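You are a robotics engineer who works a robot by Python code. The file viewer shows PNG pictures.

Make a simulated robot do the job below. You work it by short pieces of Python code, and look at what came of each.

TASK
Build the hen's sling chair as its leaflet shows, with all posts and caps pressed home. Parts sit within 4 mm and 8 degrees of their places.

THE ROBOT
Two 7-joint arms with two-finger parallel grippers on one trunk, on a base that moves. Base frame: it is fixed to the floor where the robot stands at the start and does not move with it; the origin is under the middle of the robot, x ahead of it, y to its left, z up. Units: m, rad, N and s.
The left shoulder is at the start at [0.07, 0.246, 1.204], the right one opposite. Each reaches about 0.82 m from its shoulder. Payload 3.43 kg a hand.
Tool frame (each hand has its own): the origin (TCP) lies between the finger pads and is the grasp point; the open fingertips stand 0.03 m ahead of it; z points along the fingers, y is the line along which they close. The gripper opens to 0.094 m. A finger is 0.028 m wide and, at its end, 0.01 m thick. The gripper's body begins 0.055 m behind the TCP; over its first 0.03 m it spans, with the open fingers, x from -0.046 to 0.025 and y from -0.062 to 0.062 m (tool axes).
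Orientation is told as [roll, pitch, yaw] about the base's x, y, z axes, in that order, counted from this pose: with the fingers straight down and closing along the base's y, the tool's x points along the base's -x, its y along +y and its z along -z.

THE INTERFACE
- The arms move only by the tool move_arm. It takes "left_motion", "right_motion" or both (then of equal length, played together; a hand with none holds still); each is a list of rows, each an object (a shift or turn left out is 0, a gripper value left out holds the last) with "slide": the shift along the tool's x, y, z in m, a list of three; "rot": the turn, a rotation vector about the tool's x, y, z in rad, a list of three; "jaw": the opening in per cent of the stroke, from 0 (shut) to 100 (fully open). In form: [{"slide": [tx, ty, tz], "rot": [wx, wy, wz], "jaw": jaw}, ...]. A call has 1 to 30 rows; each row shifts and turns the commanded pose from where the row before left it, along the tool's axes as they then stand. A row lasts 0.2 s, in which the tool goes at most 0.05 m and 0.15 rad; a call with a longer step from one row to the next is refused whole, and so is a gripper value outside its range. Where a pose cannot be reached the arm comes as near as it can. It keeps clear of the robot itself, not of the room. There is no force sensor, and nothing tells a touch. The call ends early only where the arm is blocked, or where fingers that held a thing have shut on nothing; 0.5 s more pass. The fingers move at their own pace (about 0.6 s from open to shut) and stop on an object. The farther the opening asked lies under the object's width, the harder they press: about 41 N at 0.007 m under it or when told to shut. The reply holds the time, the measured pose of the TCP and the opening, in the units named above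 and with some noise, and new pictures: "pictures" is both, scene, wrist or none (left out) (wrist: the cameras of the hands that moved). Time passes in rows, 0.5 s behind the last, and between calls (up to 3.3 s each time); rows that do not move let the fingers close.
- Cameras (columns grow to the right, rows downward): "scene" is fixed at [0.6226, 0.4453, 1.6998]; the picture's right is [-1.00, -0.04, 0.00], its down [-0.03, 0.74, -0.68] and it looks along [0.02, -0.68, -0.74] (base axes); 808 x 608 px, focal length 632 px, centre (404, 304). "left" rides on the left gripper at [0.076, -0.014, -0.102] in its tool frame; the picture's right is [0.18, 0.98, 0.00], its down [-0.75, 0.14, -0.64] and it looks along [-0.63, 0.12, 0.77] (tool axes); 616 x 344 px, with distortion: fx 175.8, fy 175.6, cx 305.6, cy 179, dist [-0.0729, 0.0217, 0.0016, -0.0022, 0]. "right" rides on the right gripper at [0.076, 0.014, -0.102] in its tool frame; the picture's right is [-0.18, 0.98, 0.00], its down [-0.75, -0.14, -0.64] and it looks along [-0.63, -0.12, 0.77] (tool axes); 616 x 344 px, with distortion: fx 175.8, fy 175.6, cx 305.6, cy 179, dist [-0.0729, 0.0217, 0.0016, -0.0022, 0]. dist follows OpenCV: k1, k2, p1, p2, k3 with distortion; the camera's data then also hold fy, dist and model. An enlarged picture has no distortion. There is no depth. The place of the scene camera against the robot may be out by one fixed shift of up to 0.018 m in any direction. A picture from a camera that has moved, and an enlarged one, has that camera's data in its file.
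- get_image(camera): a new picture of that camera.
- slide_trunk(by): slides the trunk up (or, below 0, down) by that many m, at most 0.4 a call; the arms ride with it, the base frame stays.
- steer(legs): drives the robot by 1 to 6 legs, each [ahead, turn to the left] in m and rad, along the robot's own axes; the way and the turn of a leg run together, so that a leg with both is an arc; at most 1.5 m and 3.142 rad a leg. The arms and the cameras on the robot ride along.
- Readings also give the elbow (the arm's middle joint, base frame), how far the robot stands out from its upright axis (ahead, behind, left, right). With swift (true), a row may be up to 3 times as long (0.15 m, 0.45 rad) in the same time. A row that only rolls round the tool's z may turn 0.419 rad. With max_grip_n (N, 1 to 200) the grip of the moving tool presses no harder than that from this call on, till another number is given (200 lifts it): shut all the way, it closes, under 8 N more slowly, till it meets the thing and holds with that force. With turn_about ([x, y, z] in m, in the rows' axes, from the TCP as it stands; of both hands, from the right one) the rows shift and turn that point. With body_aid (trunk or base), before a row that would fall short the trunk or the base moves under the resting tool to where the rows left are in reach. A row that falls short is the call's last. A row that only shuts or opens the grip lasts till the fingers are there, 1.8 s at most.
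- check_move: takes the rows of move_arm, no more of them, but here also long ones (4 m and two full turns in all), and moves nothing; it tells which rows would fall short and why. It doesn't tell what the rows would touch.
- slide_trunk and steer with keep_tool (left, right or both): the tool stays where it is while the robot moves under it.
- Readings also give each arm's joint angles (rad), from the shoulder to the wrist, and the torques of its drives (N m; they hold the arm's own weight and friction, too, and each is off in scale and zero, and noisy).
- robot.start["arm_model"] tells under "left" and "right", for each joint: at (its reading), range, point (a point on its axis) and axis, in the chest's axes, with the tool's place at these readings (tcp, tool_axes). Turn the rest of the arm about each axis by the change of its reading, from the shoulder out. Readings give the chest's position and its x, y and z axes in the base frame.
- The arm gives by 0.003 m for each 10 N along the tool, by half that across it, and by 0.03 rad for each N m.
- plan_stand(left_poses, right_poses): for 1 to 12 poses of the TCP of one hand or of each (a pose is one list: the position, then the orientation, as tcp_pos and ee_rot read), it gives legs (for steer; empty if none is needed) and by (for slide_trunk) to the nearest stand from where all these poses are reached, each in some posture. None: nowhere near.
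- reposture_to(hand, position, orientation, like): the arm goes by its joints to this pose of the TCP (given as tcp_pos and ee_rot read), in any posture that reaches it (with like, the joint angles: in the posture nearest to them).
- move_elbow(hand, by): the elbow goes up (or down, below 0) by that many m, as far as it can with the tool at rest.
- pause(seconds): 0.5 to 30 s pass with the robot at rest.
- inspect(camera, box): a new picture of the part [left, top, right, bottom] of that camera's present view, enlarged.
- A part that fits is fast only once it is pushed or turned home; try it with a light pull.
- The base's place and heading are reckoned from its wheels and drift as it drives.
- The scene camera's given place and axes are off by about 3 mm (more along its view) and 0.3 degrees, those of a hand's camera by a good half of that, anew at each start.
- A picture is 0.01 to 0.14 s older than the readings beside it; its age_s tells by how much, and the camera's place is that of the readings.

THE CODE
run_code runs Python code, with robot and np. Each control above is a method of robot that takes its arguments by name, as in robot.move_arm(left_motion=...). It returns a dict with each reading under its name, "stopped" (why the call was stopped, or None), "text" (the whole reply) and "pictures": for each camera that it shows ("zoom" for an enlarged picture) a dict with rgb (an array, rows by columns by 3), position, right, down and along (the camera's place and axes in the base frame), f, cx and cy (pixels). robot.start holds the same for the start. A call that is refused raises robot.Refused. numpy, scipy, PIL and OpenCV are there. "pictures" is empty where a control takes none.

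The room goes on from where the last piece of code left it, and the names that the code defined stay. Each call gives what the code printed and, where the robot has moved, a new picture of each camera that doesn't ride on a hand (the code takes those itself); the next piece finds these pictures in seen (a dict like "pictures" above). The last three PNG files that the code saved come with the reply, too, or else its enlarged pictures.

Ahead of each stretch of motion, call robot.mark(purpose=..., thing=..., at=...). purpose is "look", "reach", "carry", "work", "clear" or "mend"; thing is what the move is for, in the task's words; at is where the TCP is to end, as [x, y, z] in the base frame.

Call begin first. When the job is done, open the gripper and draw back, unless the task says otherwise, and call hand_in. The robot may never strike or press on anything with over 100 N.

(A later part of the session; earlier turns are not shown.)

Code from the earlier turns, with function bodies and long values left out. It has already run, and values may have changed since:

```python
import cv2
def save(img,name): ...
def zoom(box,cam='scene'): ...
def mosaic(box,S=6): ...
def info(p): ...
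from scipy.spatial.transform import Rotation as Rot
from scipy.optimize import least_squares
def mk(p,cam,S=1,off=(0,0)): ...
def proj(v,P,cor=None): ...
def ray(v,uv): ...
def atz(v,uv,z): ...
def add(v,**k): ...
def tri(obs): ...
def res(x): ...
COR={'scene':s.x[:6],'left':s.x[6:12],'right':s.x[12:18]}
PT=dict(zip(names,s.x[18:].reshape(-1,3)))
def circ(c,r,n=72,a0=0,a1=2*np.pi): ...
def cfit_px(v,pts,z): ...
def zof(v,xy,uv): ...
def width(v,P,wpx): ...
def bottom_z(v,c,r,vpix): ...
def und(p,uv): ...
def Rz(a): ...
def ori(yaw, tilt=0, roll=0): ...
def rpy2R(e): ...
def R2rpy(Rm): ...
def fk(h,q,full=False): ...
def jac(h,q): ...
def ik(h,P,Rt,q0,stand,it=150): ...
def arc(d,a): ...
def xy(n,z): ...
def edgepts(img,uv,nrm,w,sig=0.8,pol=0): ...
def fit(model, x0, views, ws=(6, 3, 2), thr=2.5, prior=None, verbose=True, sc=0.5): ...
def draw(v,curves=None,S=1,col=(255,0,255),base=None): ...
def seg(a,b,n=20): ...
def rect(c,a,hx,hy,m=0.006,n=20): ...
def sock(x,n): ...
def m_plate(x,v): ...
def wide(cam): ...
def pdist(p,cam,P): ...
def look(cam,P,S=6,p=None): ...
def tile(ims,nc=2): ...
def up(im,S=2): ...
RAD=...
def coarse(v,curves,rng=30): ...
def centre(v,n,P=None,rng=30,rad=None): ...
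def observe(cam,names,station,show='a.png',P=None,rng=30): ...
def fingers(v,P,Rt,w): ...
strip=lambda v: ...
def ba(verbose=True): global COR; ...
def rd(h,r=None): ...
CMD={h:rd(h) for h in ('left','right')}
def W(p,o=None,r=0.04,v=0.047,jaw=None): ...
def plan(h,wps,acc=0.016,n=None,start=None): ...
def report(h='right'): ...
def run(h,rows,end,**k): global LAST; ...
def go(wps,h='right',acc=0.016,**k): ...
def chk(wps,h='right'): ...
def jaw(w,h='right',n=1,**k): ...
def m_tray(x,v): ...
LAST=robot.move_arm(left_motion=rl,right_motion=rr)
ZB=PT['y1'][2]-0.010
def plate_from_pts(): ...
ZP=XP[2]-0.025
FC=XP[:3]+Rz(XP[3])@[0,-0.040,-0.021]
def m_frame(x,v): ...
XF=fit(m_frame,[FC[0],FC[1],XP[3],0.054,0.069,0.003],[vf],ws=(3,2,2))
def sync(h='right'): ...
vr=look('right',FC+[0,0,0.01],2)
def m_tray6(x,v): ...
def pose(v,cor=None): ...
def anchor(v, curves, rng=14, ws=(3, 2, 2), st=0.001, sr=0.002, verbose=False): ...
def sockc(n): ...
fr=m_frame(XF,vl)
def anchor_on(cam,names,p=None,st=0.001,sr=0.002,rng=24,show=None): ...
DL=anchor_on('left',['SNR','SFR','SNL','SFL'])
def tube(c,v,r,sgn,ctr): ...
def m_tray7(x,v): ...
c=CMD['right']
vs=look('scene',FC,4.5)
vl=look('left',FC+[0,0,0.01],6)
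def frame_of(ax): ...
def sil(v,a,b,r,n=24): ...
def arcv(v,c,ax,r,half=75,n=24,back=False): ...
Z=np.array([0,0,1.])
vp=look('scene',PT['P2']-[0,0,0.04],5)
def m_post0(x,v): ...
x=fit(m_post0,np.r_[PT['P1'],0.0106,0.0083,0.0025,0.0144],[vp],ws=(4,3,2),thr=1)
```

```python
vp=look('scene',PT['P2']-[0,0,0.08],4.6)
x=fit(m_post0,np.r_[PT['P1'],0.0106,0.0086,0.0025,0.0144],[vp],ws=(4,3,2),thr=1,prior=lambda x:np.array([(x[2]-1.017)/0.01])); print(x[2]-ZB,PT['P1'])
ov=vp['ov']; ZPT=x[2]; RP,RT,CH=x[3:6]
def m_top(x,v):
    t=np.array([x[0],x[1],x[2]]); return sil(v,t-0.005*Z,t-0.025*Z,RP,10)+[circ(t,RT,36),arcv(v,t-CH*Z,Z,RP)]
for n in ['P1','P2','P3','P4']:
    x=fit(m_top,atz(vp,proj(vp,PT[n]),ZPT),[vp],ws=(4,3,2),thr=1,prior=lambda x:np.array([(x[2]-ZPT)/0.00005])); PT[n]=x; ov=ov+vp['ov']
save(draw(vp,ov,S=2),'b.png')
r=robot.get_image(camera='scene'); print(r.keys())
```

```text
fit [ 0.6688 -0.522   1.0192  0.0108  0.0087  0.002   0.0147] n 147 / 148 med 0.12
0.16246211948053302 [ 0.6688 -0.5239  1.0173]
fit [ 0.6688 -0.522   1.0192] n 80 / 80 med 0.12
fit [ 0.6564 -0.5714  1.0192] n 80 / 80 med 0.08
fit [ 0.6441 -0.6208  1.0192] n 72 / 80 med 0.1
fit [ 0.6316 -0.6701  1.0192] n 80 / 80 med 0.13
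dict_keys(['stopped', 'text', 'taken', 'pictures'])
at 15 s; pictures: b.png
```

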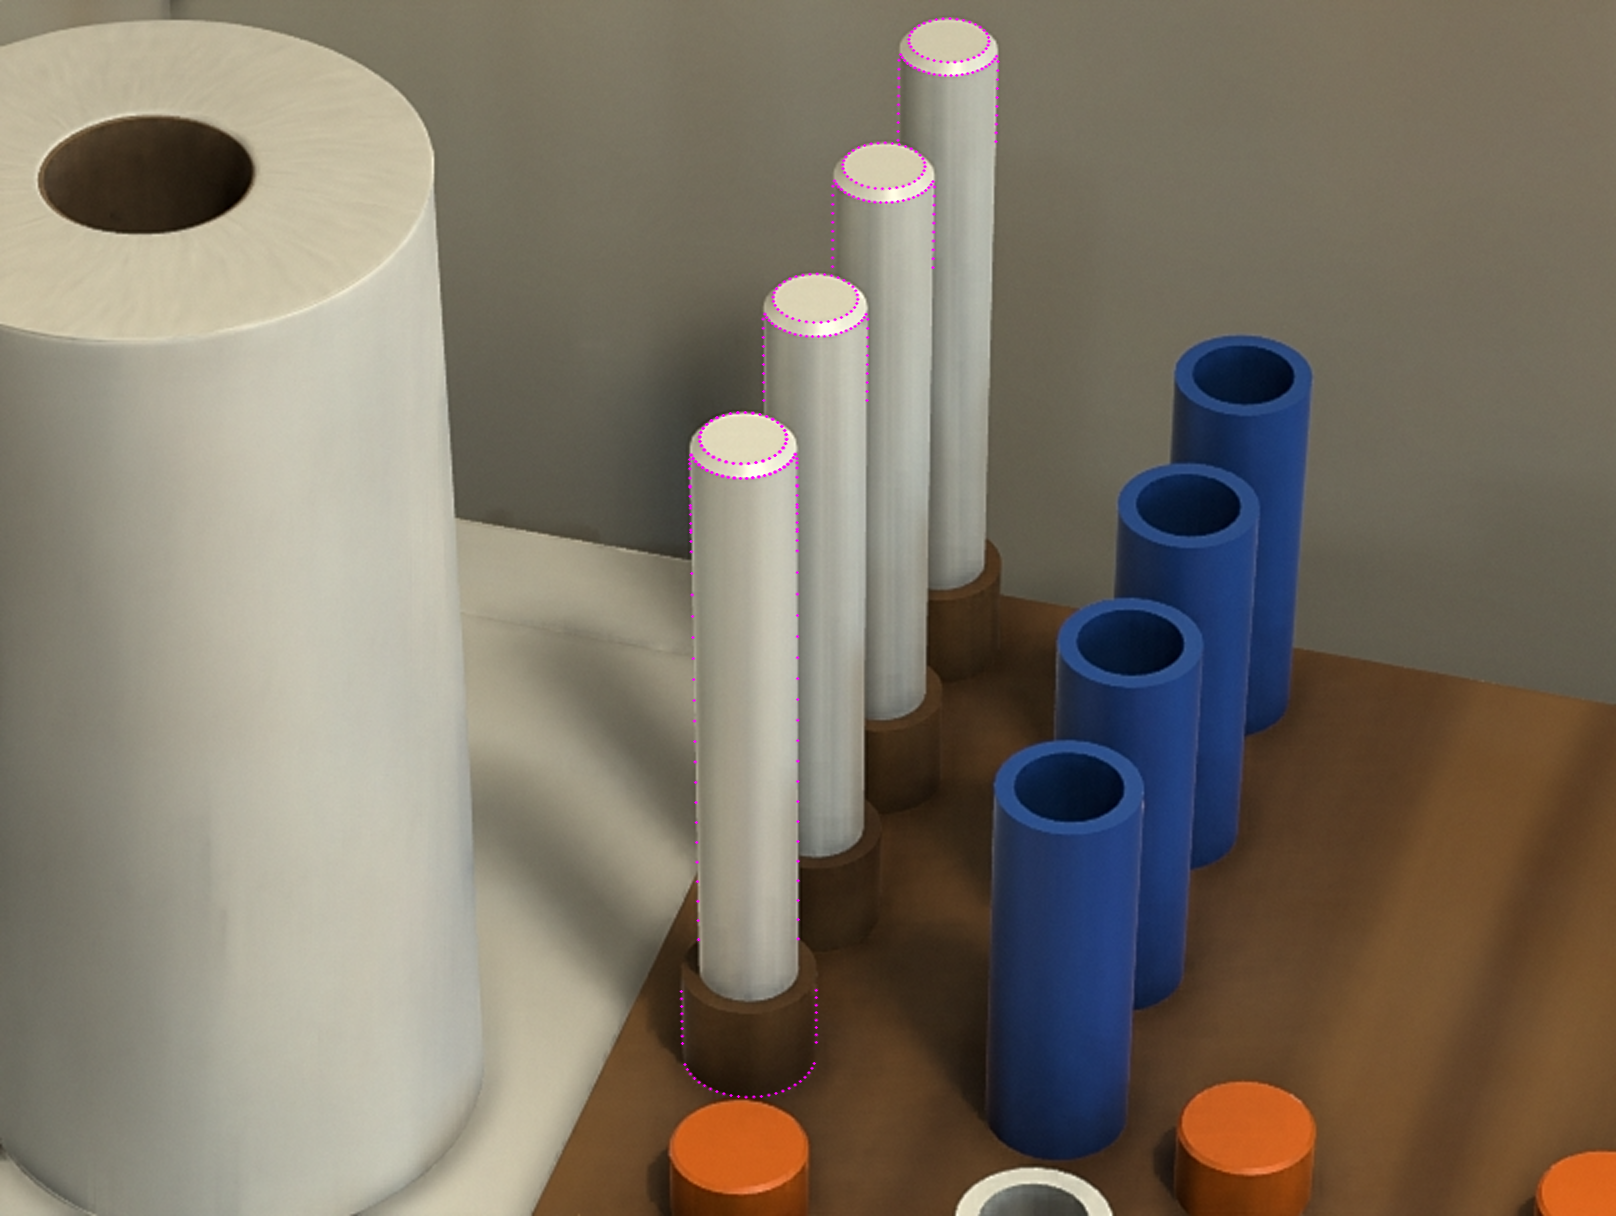

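```python
def tcp_for(P,o,zt):  # TCP such that tool point (0,0,zt) is at P
    return np.array(P)-ori(*o)[:,2]*zt
o=(-20,8,0); G=tcp_for(PT['P1']+[0,-0.0008,-0.018],o,0.012)
c=CMD['right']
wps=[W([c[0],c[1],0.96],r=0.025,jaw=0.02),W([0.655,-0.38,1.085],o,r=0.08,jaw=0.046),W(G+[0,0,0.07],r=0.03),W(G+[0,0,0.035],v=0.025)]
chk(wps)
robot.mark(purpose='reach',thing='first post',at=G.tolist())
go(wps)
vr=look('right',PT['P1']-[0,0,0.03],2.2); vs=look('scene',PT['P1']+[0,0,0.02],5)
m=rd('right')
save(tile([draw(v,[proj(v,q) for n in ('P1','P2') for q in m_top(PT[n],v)]+fingers(v,m[:3],ori(*m[3:]),LAST['right_grip_width']),S) for v,S in((vs,1),(vr,1.8))]),'a.png')
```

```text
18 rows: every row is in reach
right t 19.4 stop None tcp [ 0.6686 -0.5221  1.049 ] [-20.05   7.73  -0.23] err mm [1.4 0.2 0.9] deg [-0.05 -0.27 -0.23] w 0.0461 
   q [2.635, 0.792, -1.127, 1.293, 0.553, -0.984, -0.279] tau [5.27, -19.21, -1.8, -5.04, 0.03, 0.07, 0.07] chest [0.0576, 0.0161, 1.2495]
at 19 s; pictures: scene
```

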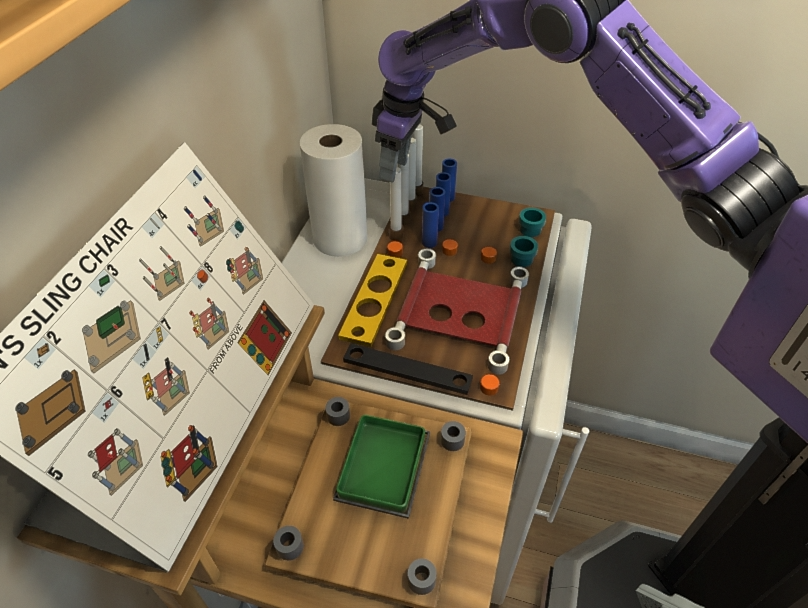

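```python
CNT=[0]
def show(im):
    CNT[0]+=1; save(im,'v%03d.png'%CNT[0])
def m_post_h(x,v):
    t=np.array(x[:3]); return sil(v,t-0.005*Z,t-0.12*Z,RP,20)+[circ(t,RT,36),arcv(v,t-CH*Z,Z,RP)]
def fit_top(v,P0):
    d=coarse(v,m_post_h(P0,v),16); P1=atz(v,proj(v,P0)+d,P0[2])
    return fit(m_post_h,P1,[v],ws=(4,3,2),thr=1,prior=lambda x:np.array([(x[2]-P0[2])/0.002]))
ov=[]
for n in ['P1','P3']:
    x=fit_top(vr,PT[n]); print(n,(x-PT[n])*1000); ov+=vr['ov']
print(anchor_on('right',['B1','B2','B3','rFR','y1']))
show(tile([draw(vs,fingers(vs,m[:3],ori(*m[3:]),LAST['right_grip_width'])),draw(vr,ov,1.8)]))
```

```text
fit [ 0.6703 -0.5241  1.0191] n 100 / 100 med 0.2
P1 [ 1.455  -2.1015 -0.0825]
fit [ 0.6456 -0.6233  1.0187] n 100 / 100 med 0.14
P3 [ 1.5485 -2.4817 -0.4999]
right anchor [-0.0002 -0.0017 -0.0001  0.001  -0.0025 -0.0009] res px [ 0.1 -0.1  0.1  0.2 -0.2 -0.1  0.1  0.3 -0.1 -0.4]
[-0.0002 -0.0017 -0.0001  0.001  -0.0025 -0.0009]
at 19 s; pictures: none, as the robot has not moved
```

```python
def show(im):
    k=min(1,1990/max(im.shape[:2]))
    if k<1: im=cv2.resize(im,None,fx=k,fy=k,interpolation=cv2.INTER_AREA)
    CNT[0]+=1; save(im,'v%03d.png'%CNT[0])
def row(ims):
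    H=max(i.shape[0] for i in ims); return np.hstack([np.pad(i,((0,H-i.shape[0]),(0,0),(0,0))) for i in ims])
show(row([draw(vs,fingers(vs,m[:3],ori(*m[3:]),LAST['right_grip_width'])),draw(vr,ov,1.7)]))
```

```text
at 19 s; pictures: v002.png
```

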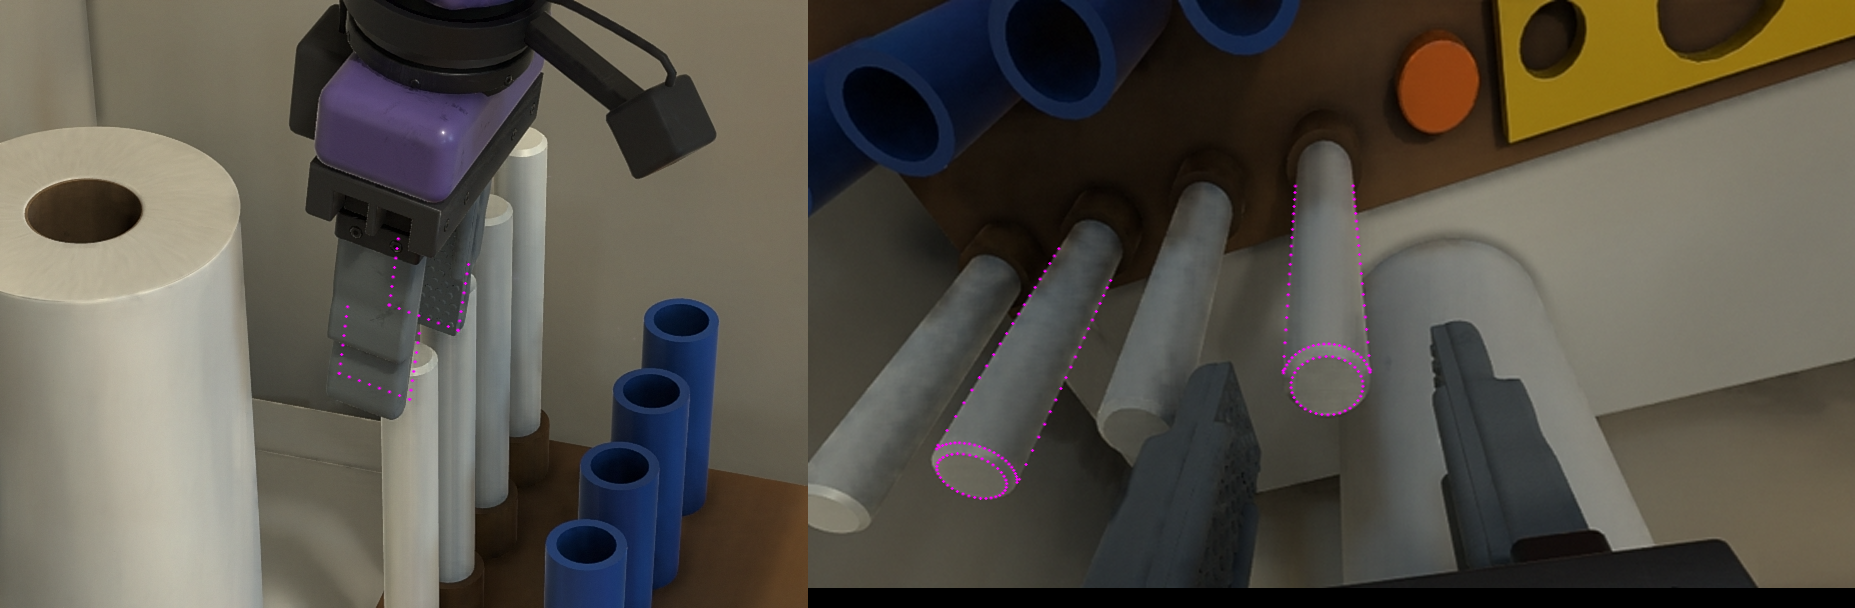

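```python
CMD['right']=CMD['right']+[0.0007,0.001,0,0,-0.2,-0.18]
DP=np.array([0.0014,-0.0021,0])
G=tcp_for(PT['P1']+DP+[0,0,-0.018],o,0.012)
go([W(G,o,v=0.02)])
jaw(0)
vs=look('scene',PT['P1']-[0,0,0.06],4); vr=look('right',PT['P1']-[0,0,0.06],3)
show(row([vs['rgb'],up(vr['rgb'],1.7)]))
```

```text
right t 20.5 stop None tcp [ 0.6688 -0.5232  1.0135] [-20.05   8.14   0.11] err mm [0.2 0.4 0.4] deg [-0.05  0.14  0.11] w 0.0461 
   q [2.592, 0.857, -1.079, 1.281, 0.534, -0.906, -0.312] tau [5.16, -19.33, -1.89, -4.95, -0.01, 0.31, 0.0] chest [0.0578, 0.016, 1.2496]
right t 21.3 stop None tcp [ 0.669  -0.5233  1.0133] [-20.05   8.14   0.11] err mm [0.4 0.3 0.2] deg [-0.05  0.14  0.11] w 0.0199 
   q [2.59, 0.857, -1.077, 1.278, 0.534, -0.906, -0.312] tau [4.85, -19.22, -1.69, -4.82, 0.1, 0.07, 0.07] chest [0.0577, 0.0161, 1.2495]
at 21 s; pictures: scene, v003.png
```

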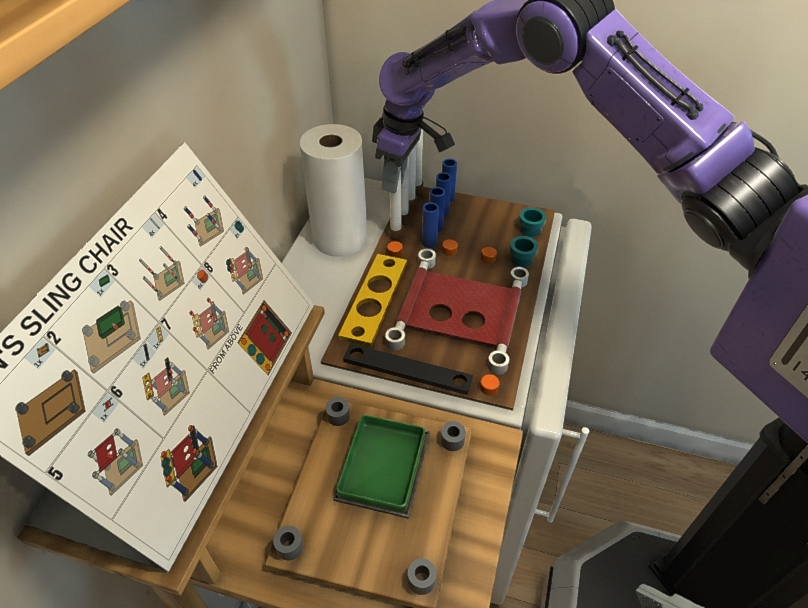

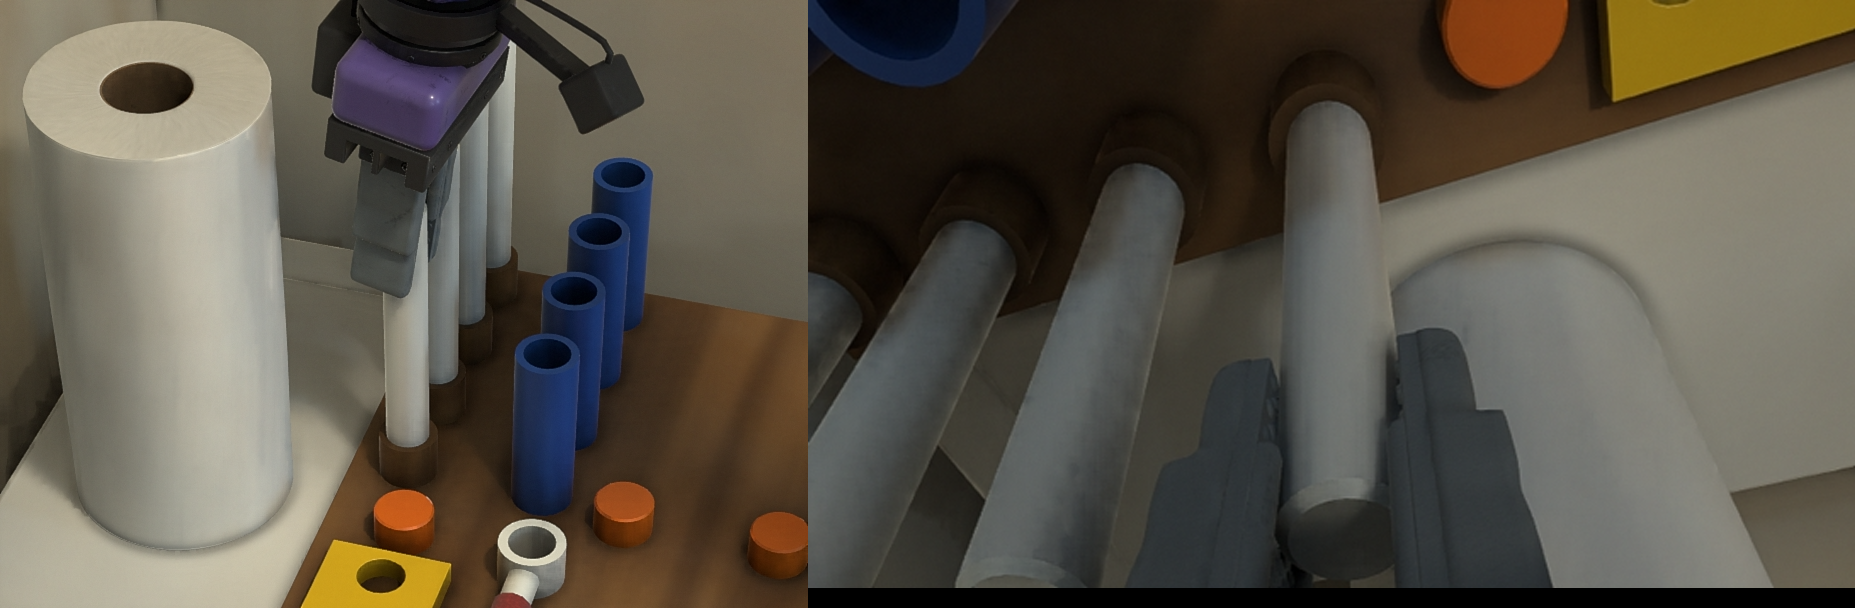

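```python
def inhand(P):
    m=rd('right'); return ori(*m[3:]).T@(np.array(P)-m[:3])
TIP=inhand(np.r_[(PT['P1']+DP)[:2],ZB]); print(TIP)
o2=(12,8,0); S='SNR'
Hh=PT[S]+[0,0,0.005]-ori(*o2)@TIP; c=CMD['right']
wps=[W(c[:3]+[0,0,0.07],r=0.035),W(Hh+[0,0,0.035],o2,r=0.025),W(Hh,v=0.012)]
chk(wps)
robot.mark(purpose='carry',thing='first post',at=(Hh-[0,0,0.025]).tolist())
go(wps)
vs=look('scene',PT[S]+[0,0,0.05],6); vl=look('left',PT[S]+[0,0,0.05],6); vr=look('right',PT[S]+[0,0,0.02],6)
show(tile([up(vs['rgb'],1.2),up(vl['rgb'],1.6),up(vr['rgb'],1.6)]))
```

```text
[ 0.0208 -0.0007  0.1552]
17 rows: every row is in reach
right t 25.3 stop None tcp [ 0.5589 -0.0486  1.0574] [12.09  8.25 -0.06] err mm [ 0.6 -1.1  1.8] deg [ 0.09  0.25 -0.06] w 0.0197 
   q [2.803, -0.18, -0.253, 2.318, 0.681, -0.511, -0.195] tau [8.87, -0.25, -2.62, -3.27, -0.02, 0.31, 0.02] chest [0.0577, 0.0163, 1.2495]
at 25 s; pictures: scene, v004.png
```

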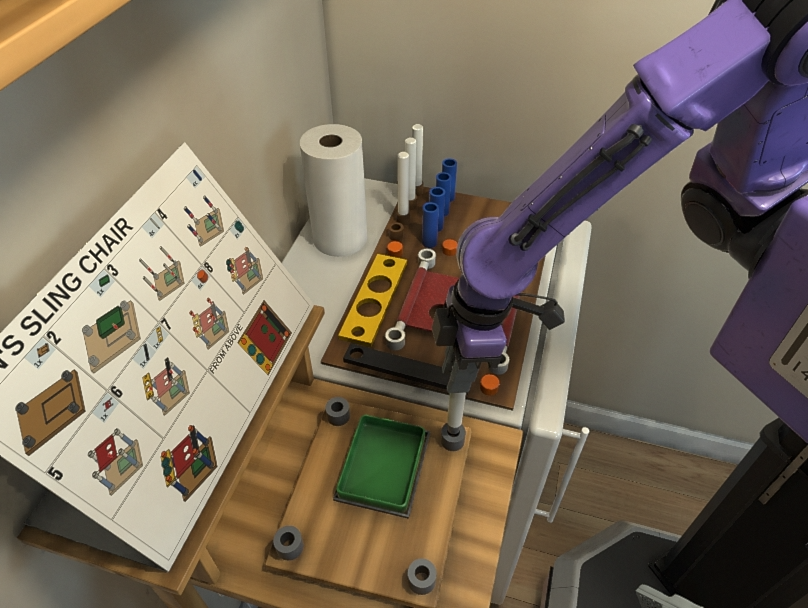

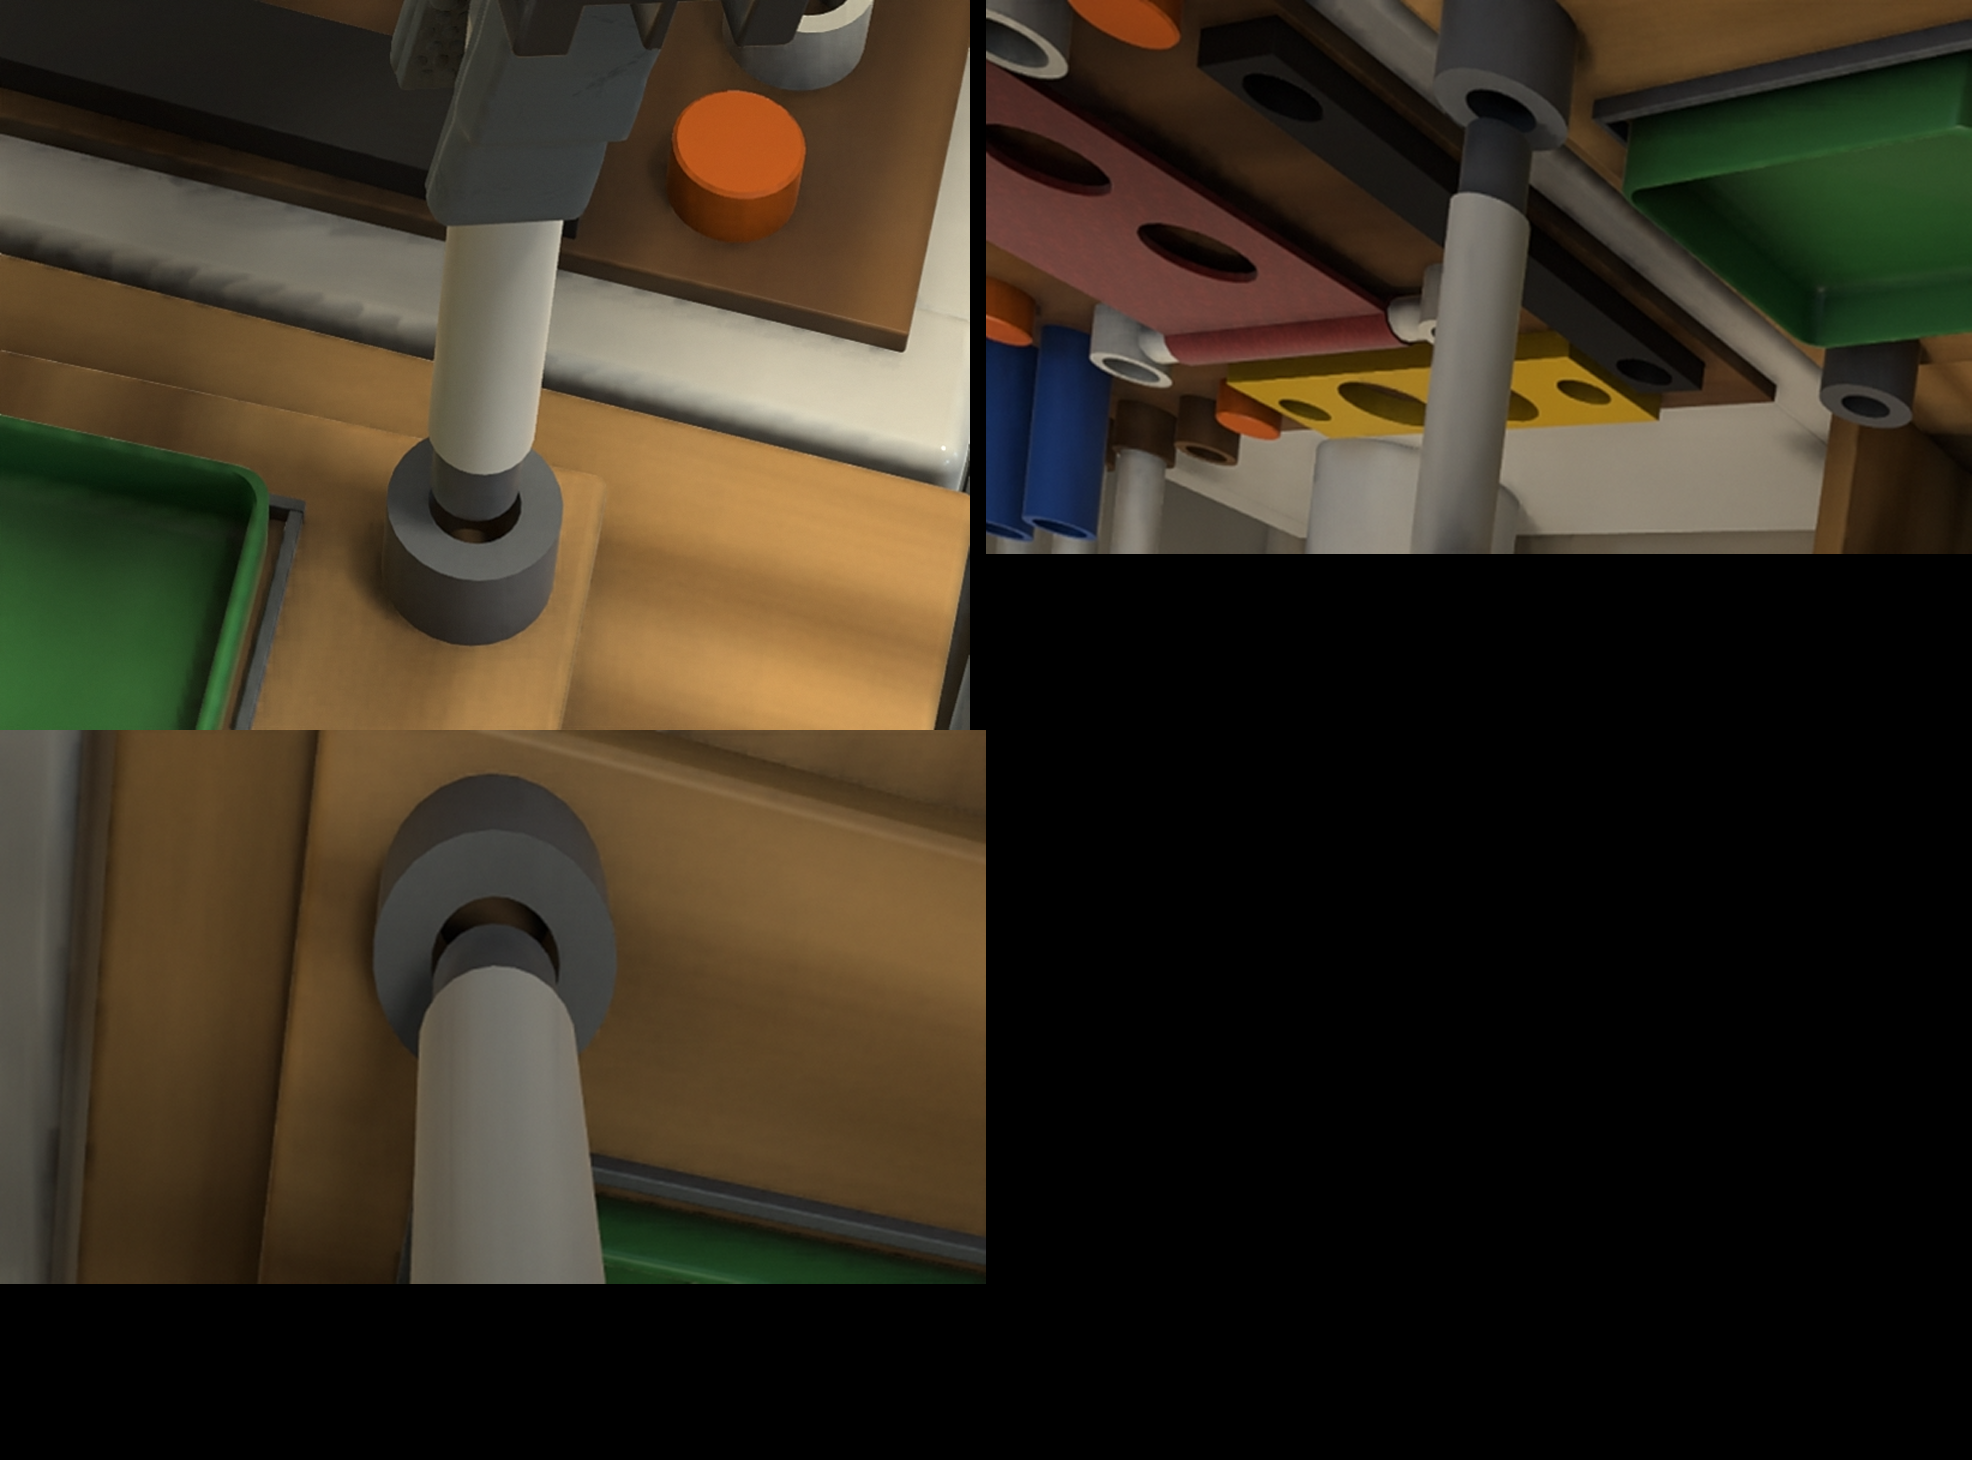

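```python
def sock_arcs(v,S): return [arcv(v,PT[S],Z,0.018,110,40),arcv(v,PT[S],Z,0.0095,70,24)]+sil(v,PT[S]-0.003*Z,PT[S]-0.02*Z,0.018,10)
def post_views(S,dz=0.035,cams=('scene','left','right')):
    vv=[]
    for cam in cams:
        v=look(cam,PT[S]+[0,0,dz if cam!='right' else 0.03],6 if cam!='right' else 5)
        anchor(v,sock_arcs(v,S),rng=4 if cam=='scene' else 16); vv.append(v)
    return vv
RTIP,LTIP=0.0088,0.022
def m_held(x,v,tip=True):
    ax=np.array([x[3],x[4],1.]); ax/=np.linalg.norm(ax); sh=np.array(x[:3]); t=sh-x[5]*ax
    top={'scene':0.05,'left':0.085,'right':0.07}[v['cam']]
    c=sil(v,sh+0.003*ax,sh+top*ax,x[7],24)+[arcv(v,sh,ax,x[7],70)]
    if tip: c+=[arcv(v,t,ax,x[6],60)]+(sil(v,t+0.003*ax,t+0.012*ax,x[6],8) if v['cam']!='right' else [])
    return c
def meas_post(S,h,tip=True,cams=('scene','left','right'),free=False,lean=(0,0),dxy=(0,0),ws=(8,5,3,2)):
    vv=post_views(S,cams=cams)
    x=fit(lambda x,v:m_held(x,v,tip),np.r_[PT[S]+[dxy[0],dxy[1],h+LTIP],lean,LTIP,RTIP,RP],vv,ws=ws,thr=1.2,prior=lambda x:(x[5:]-[LTIP,RTIP,RP])/(0.01 if free else 0.00003))
    ax=np.array([x[3],x[4],1.]); t=x[:3]-x[5]*ax
    print('tip - socket mm',np.round((t-PT[S])*1000,2),'shoulder',np.round((x[:3]-PT[S])*1000,2),'lean deg',np.round(np.degrees(x[3:5]),2),'anch',[np.round(v['d'][:3]*1000,1) for v in vv])
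    ims=[]
    for v in vv:
        im=draw(v,v['ov']+v['anch'],2); u=proj(v,PT[S]+[0,0,0.015])*2; x0=int(np.clip(u[0]-320,0,im.shape[1]-640)); y0=int(np.clip(u[1]-340,0,im.shape[0]-680)); ims.append(im[y0:y0+680,x0:x0+640])
    show(row(ims)); return x,t-PT[S]
x,e=meas_post(S,0.007,free=True)
```

```text
fit [ 0.5599 -0.048   0.9222 -0.0037  0.0067  0.0207  0.009   0.0107] n 316 / 320 med 0.13
tip - socket mm [ 0.5  -0.14  7.49] shoulder [ 0.42  0.   28.2 ] lean deg [-0.21  0.38] anch [array([-0.1, -0. , -0.2]), array([ 1.7, -0.4,  0.1]), array([ 0. , -0.1,  0. ])]
at 25 s; pictures: v005.png
```

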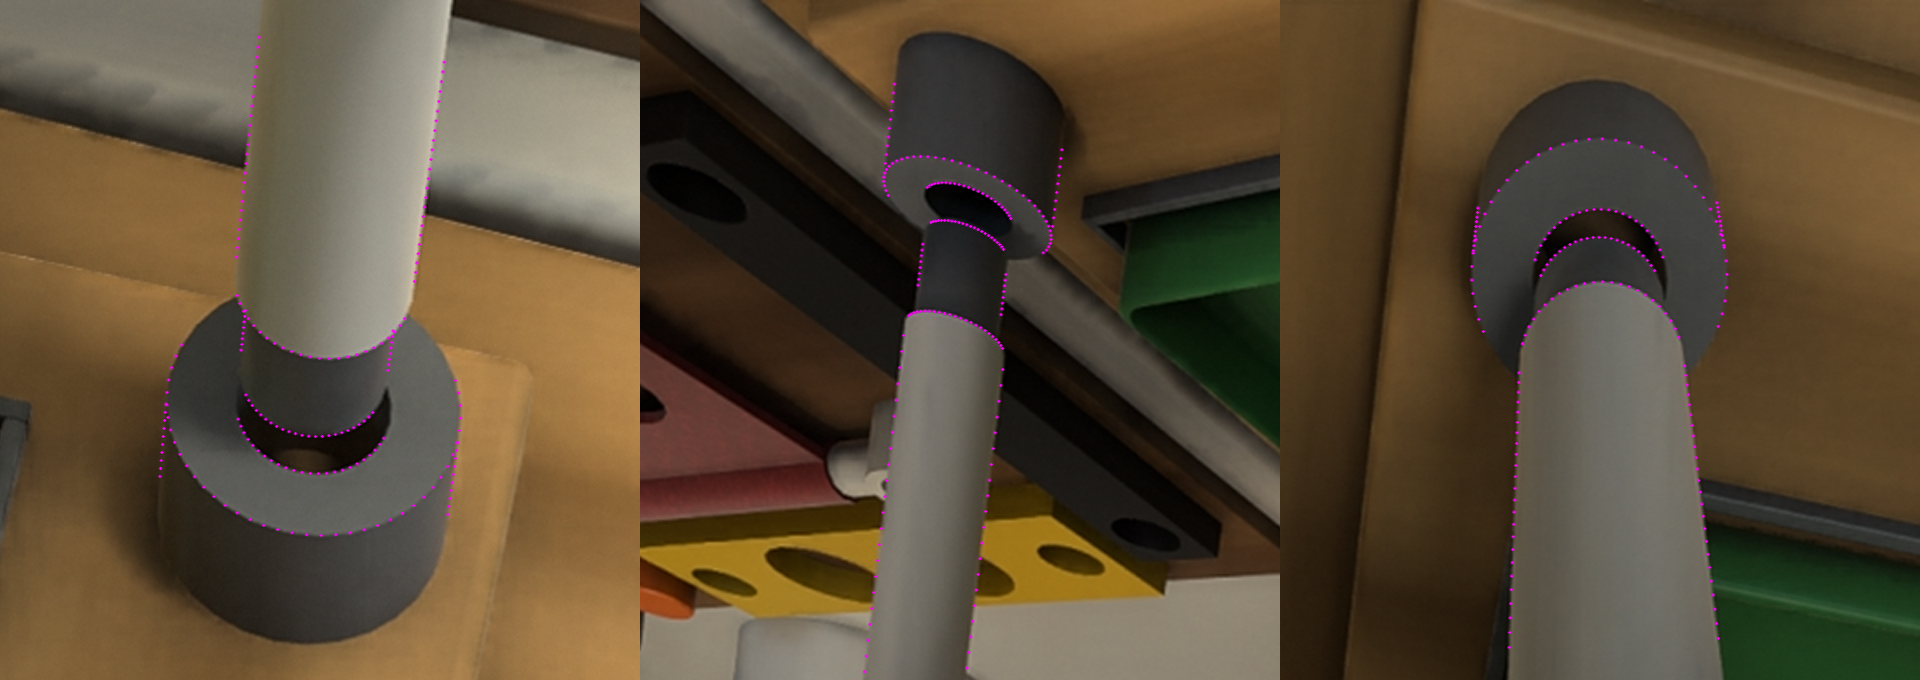

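```python
RTIP,LTIP,RP=0.009,0.0207,0.0107
robot.mark(purpose='work',thing='first post into its socket',at=(rd('right')[:3]-[0,0,0.028]).tolist())
c=CMD['right']
go([W(c[:3]+[-e[0],-e[1],-0.004],r=0.002,v=0.005),W(c[:3]+[-e[0],-e[1],-0.013],v=0.005)])
x,e=meas_post(S,e[2]+rd('right')[2]-1.0574,tip=False)
```

```text
right t 26.5 stop None tcp [ 0.558  -0.0483  1.0429] [11.97  8.25 -0.06] err mm [ 0.2 -0.9  0.3] deg [-0.03  0.25 -0.06] w 0.0197 
   q [2.763, -0.154, -0.243, 2.321, 0.677, -0.452, -0.223] tau [9.27, -0.32, -2.08, -3.34, -0.04, 0.32, 0.03] chest [0.0578, 0.0163, 1.2495]
fit [ 0.5588 -0.048   0.9078 -0.0039  0.0051  0.0207  0.009   0.0107] n 216 / 216 med 0.11
tip - socket mm [-0.64 -0.15 -6.96] shoulder [-0.72 -0.05 13.74] lean deg [-0.22  0.29] anch [array([-0. , -0. , -0.3]), array([ 1.7, -0.3, -0. ]), array([ 0.1, -0.2, -0.7])]
at 26 s; pictures: scene, v006.png
```

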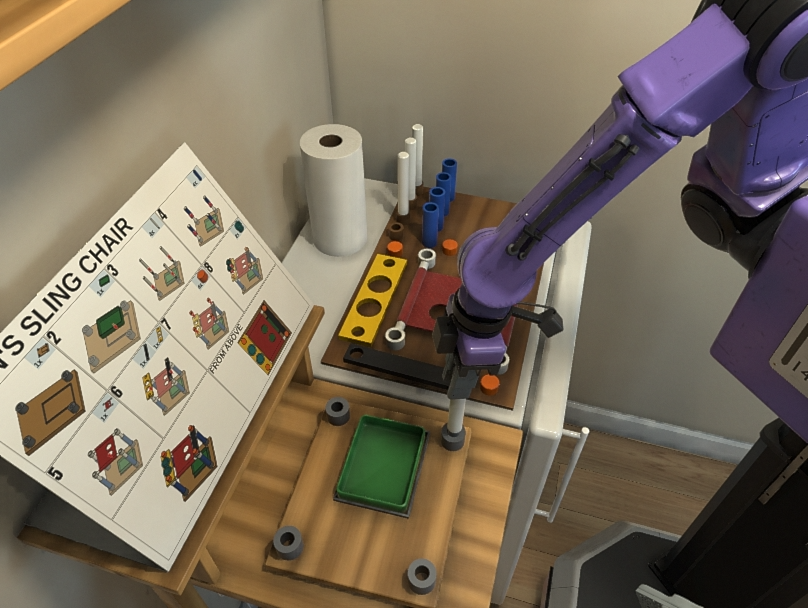

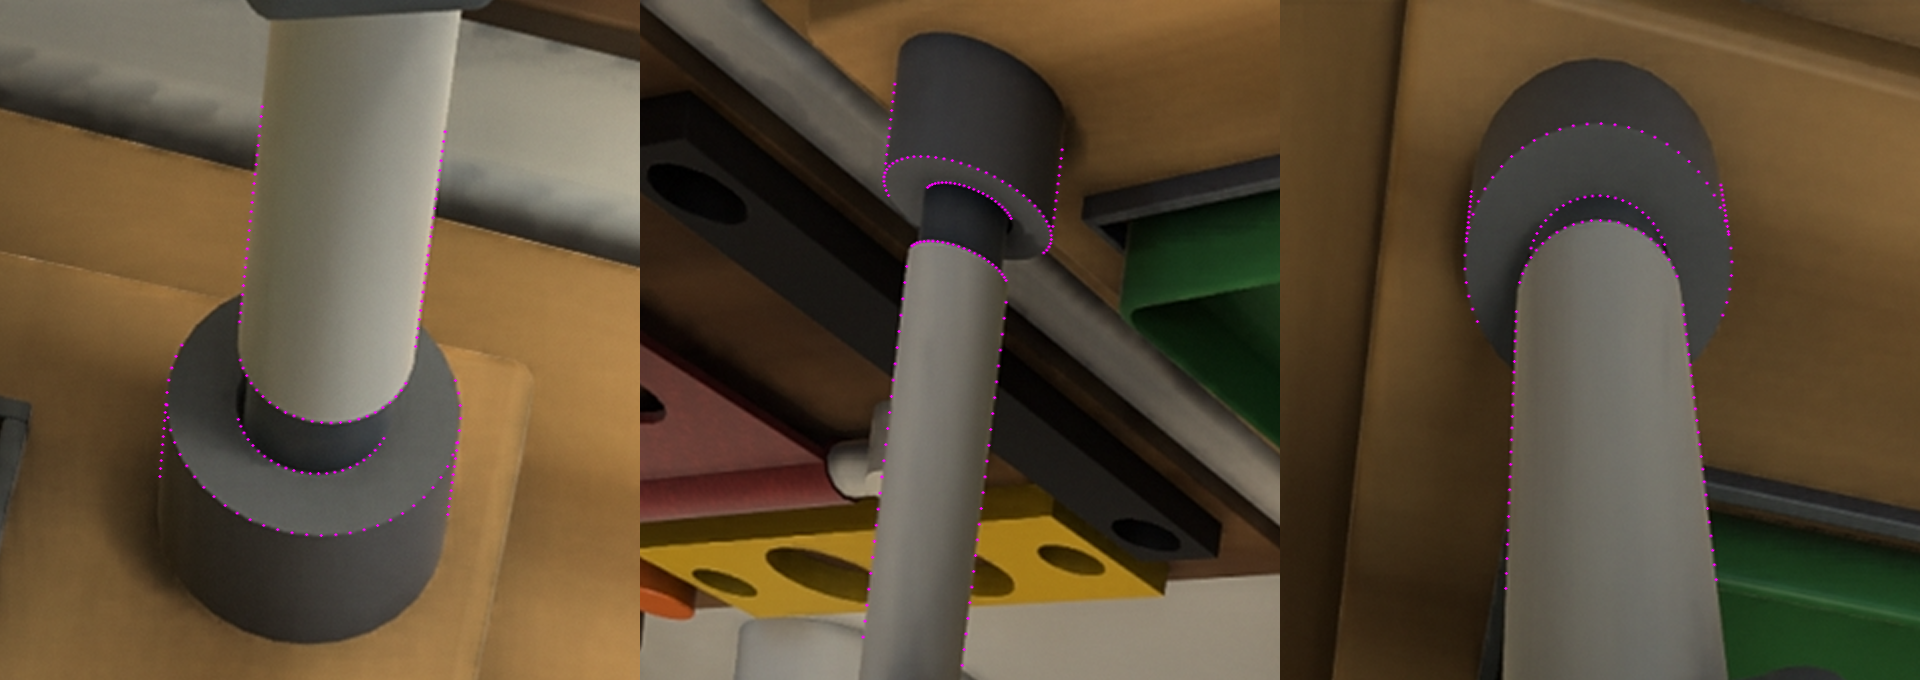

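```python
def force(tau0):
    q=LAST['right_joint angles']; J=jac('right',q)[0]; d=np.array(LAST['right_joint torques'])-tau0
    F=np.linalg.lstsq(np.vstack([J.T,np.c_[np.zeros((3,3)),0.3*np.eye(3)]]),np.r_[d,0,0,0],rcond=None)[0]; return np.round(Rz(0.541)@F[:3],1)
tau0=np.array(LAST['right_joint torques']); z0=rd('right')[2]; e0=e.copy()
c=CMD['right']
go([W(c[:3]+[0.0007,0,-0.0137-0.009],v=0.005)])
print('F',force(tau0))
x,e=meas_post(S,max(-LTIP,e0[2]+rd('right')[2]-z0),tip=False)
```

```text
right t 27.8 stop None tcp [ 0.5586 -0.0478  1.0281] [11.97  8.19  0.11] err mm [ 0.1 -0.4  8.2] deg [-0.03  0.19  0.11] w 0.0197 
   q [2.709, -0.122, -0.239, 2.302, 0.668, -0.403, -0.244] tau [2.97, 0.02, -0.4, 0.08, 0.03, -0.81, 0.08] chest [0.0545, 0.0145, 1.2506]
F [  0.5   2.9 -16.2]
fit [ 0.5595 -0.048   0.8942 -0.0022  0.0005  0.0207  0.009   0.0107] n 216 / 216 med 0.1
tip - socket mm [  0.05   0.03 -20.51] shoulder [0.   0.05 0.19] lean deg [-0.13  0.03] anch [array([-0.2, -0.1, -0.2]), array([ 1.6, -0.7, -0.3]), array([ 0.1, -0.9,  0.6])]
at 28 s; pictures: scene, v007.png
```

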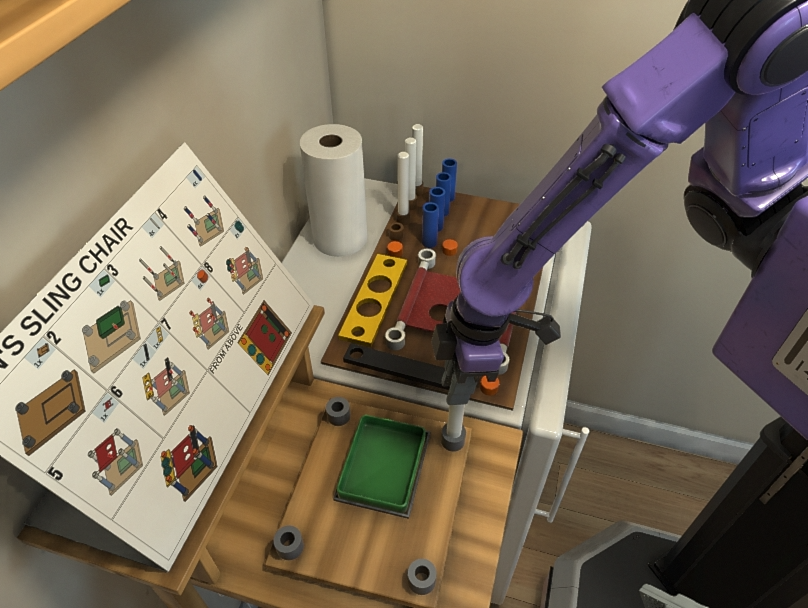

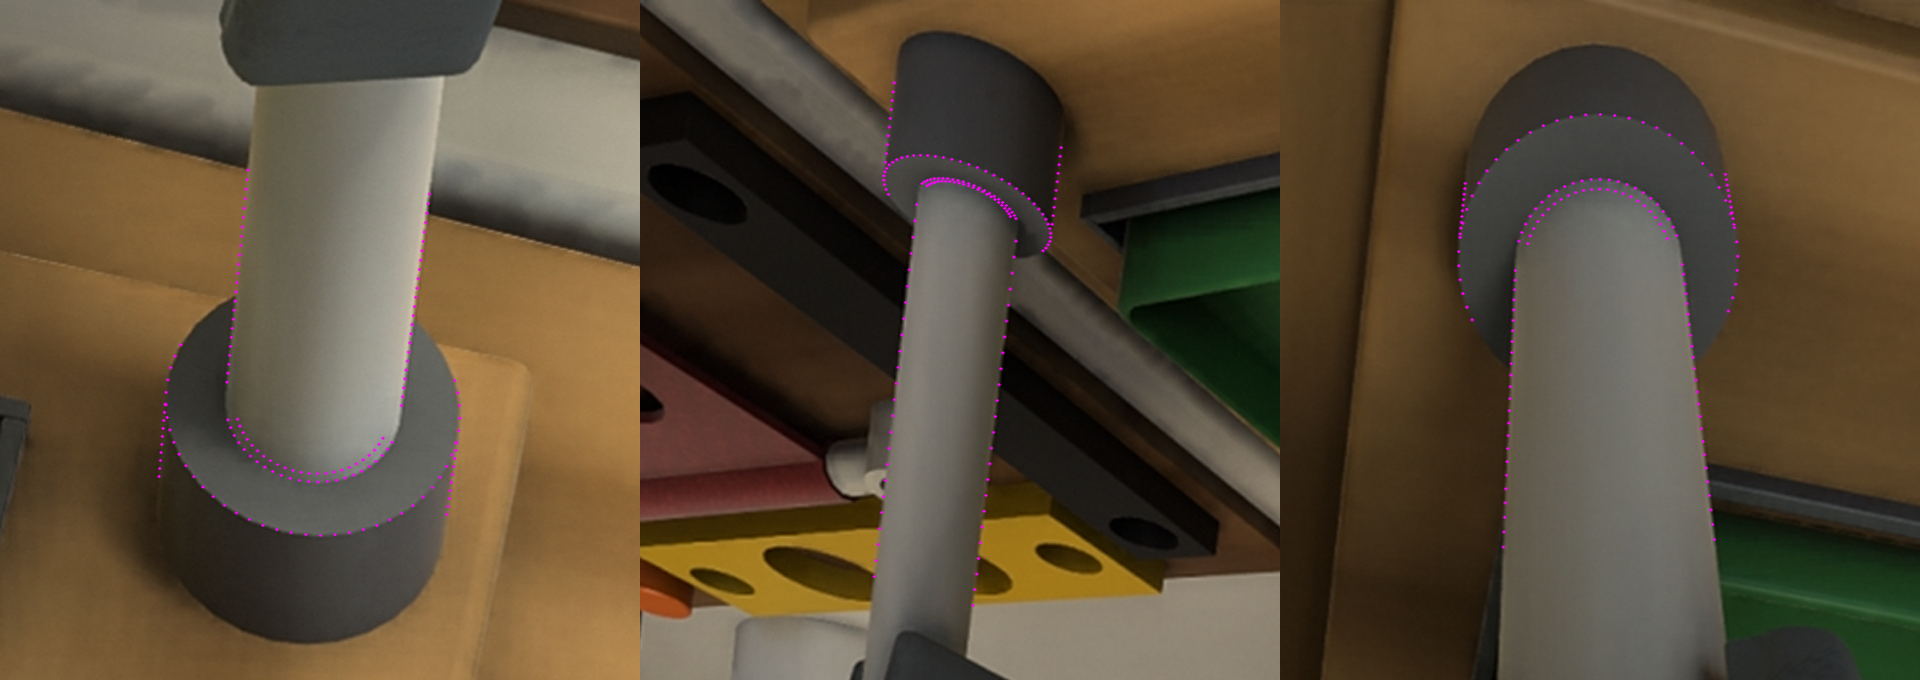

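```python
def sock_arcs(v,S,inner=False): return [arcv(v,PT[S],Z,0.018,110,40),arcv(v,PT[S]-0.025*Z,Z,0.018,60,20)]+sil(v,PT[S]-0.003*Z,PT[S]-0.02*Z,0.018,10)
def light_pull(thing,up=0.005,g=1.5):
    m=rd('right'); c=CMD['right']
    robot.mark(purpose='work',thing=thing+': light pull to check the fit',at=(m[:3]+[0,0,up]).tolist())
    go([W([c[0],c[1],m[2]],v=0.01)])
    go([W([c[0],c[1],m[2]+up],v=0.003)],max_grip_n=g)
light_pull('first post')
print('F',force(tau0))
x,e=meas_post(S,-LTIP,tip=False)
```

```text
right t 28.5 stop None tcp [ 0.5588 -0.0478  1.0281] [11.97  8.08  0.11] err mm [ 0.3 -0.4  0. ] deg [-0.03  0.08  0.11] w 0.0197 
   q [2.717, -0.126, -0.237, 2.309, 0.668, -0.407, -0.243] tau [8.22, -1.42, -1.54, -2.23, -0.08, -0.17, 0.0] chest [0.0566, 0.0164, 1.2488]
right t 29.5 stop None tcp [ 0.5596 -0.0469  1.0297] [11.86  8.08  0.06] err mm [ 1.1  0.5 -3.4] deg [-0.14  0.08  0.06] w 0.021 
   q [2.719, -0.148, -0.239, 2.309, 0.712, -0.422, -0.267] tau [11.22, -2.09, -2.53, -4.16, 0.12, 0.35, 0.07] chest [0.0587, 0.016, 1.2495]
F [-1.9  2.   8.5]
fit [ 0.5595 -0.0479  0.8943  0.002   0.0032  0.0207  0.009   0.0107] n 216 / 216 med 0.13
tip - socket mm [ -0.04  -0.02 -20.42] shoulder [-0.    0.05  0.28] lean deg [0.12 0.18] anch [array([-0.2,  0.2,  0.1]), array([ 0.5, -0.9, -0.5]), array([-1.7, -0.7,  0.4])]
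at 30 s; pictures: scene, v008.png
```

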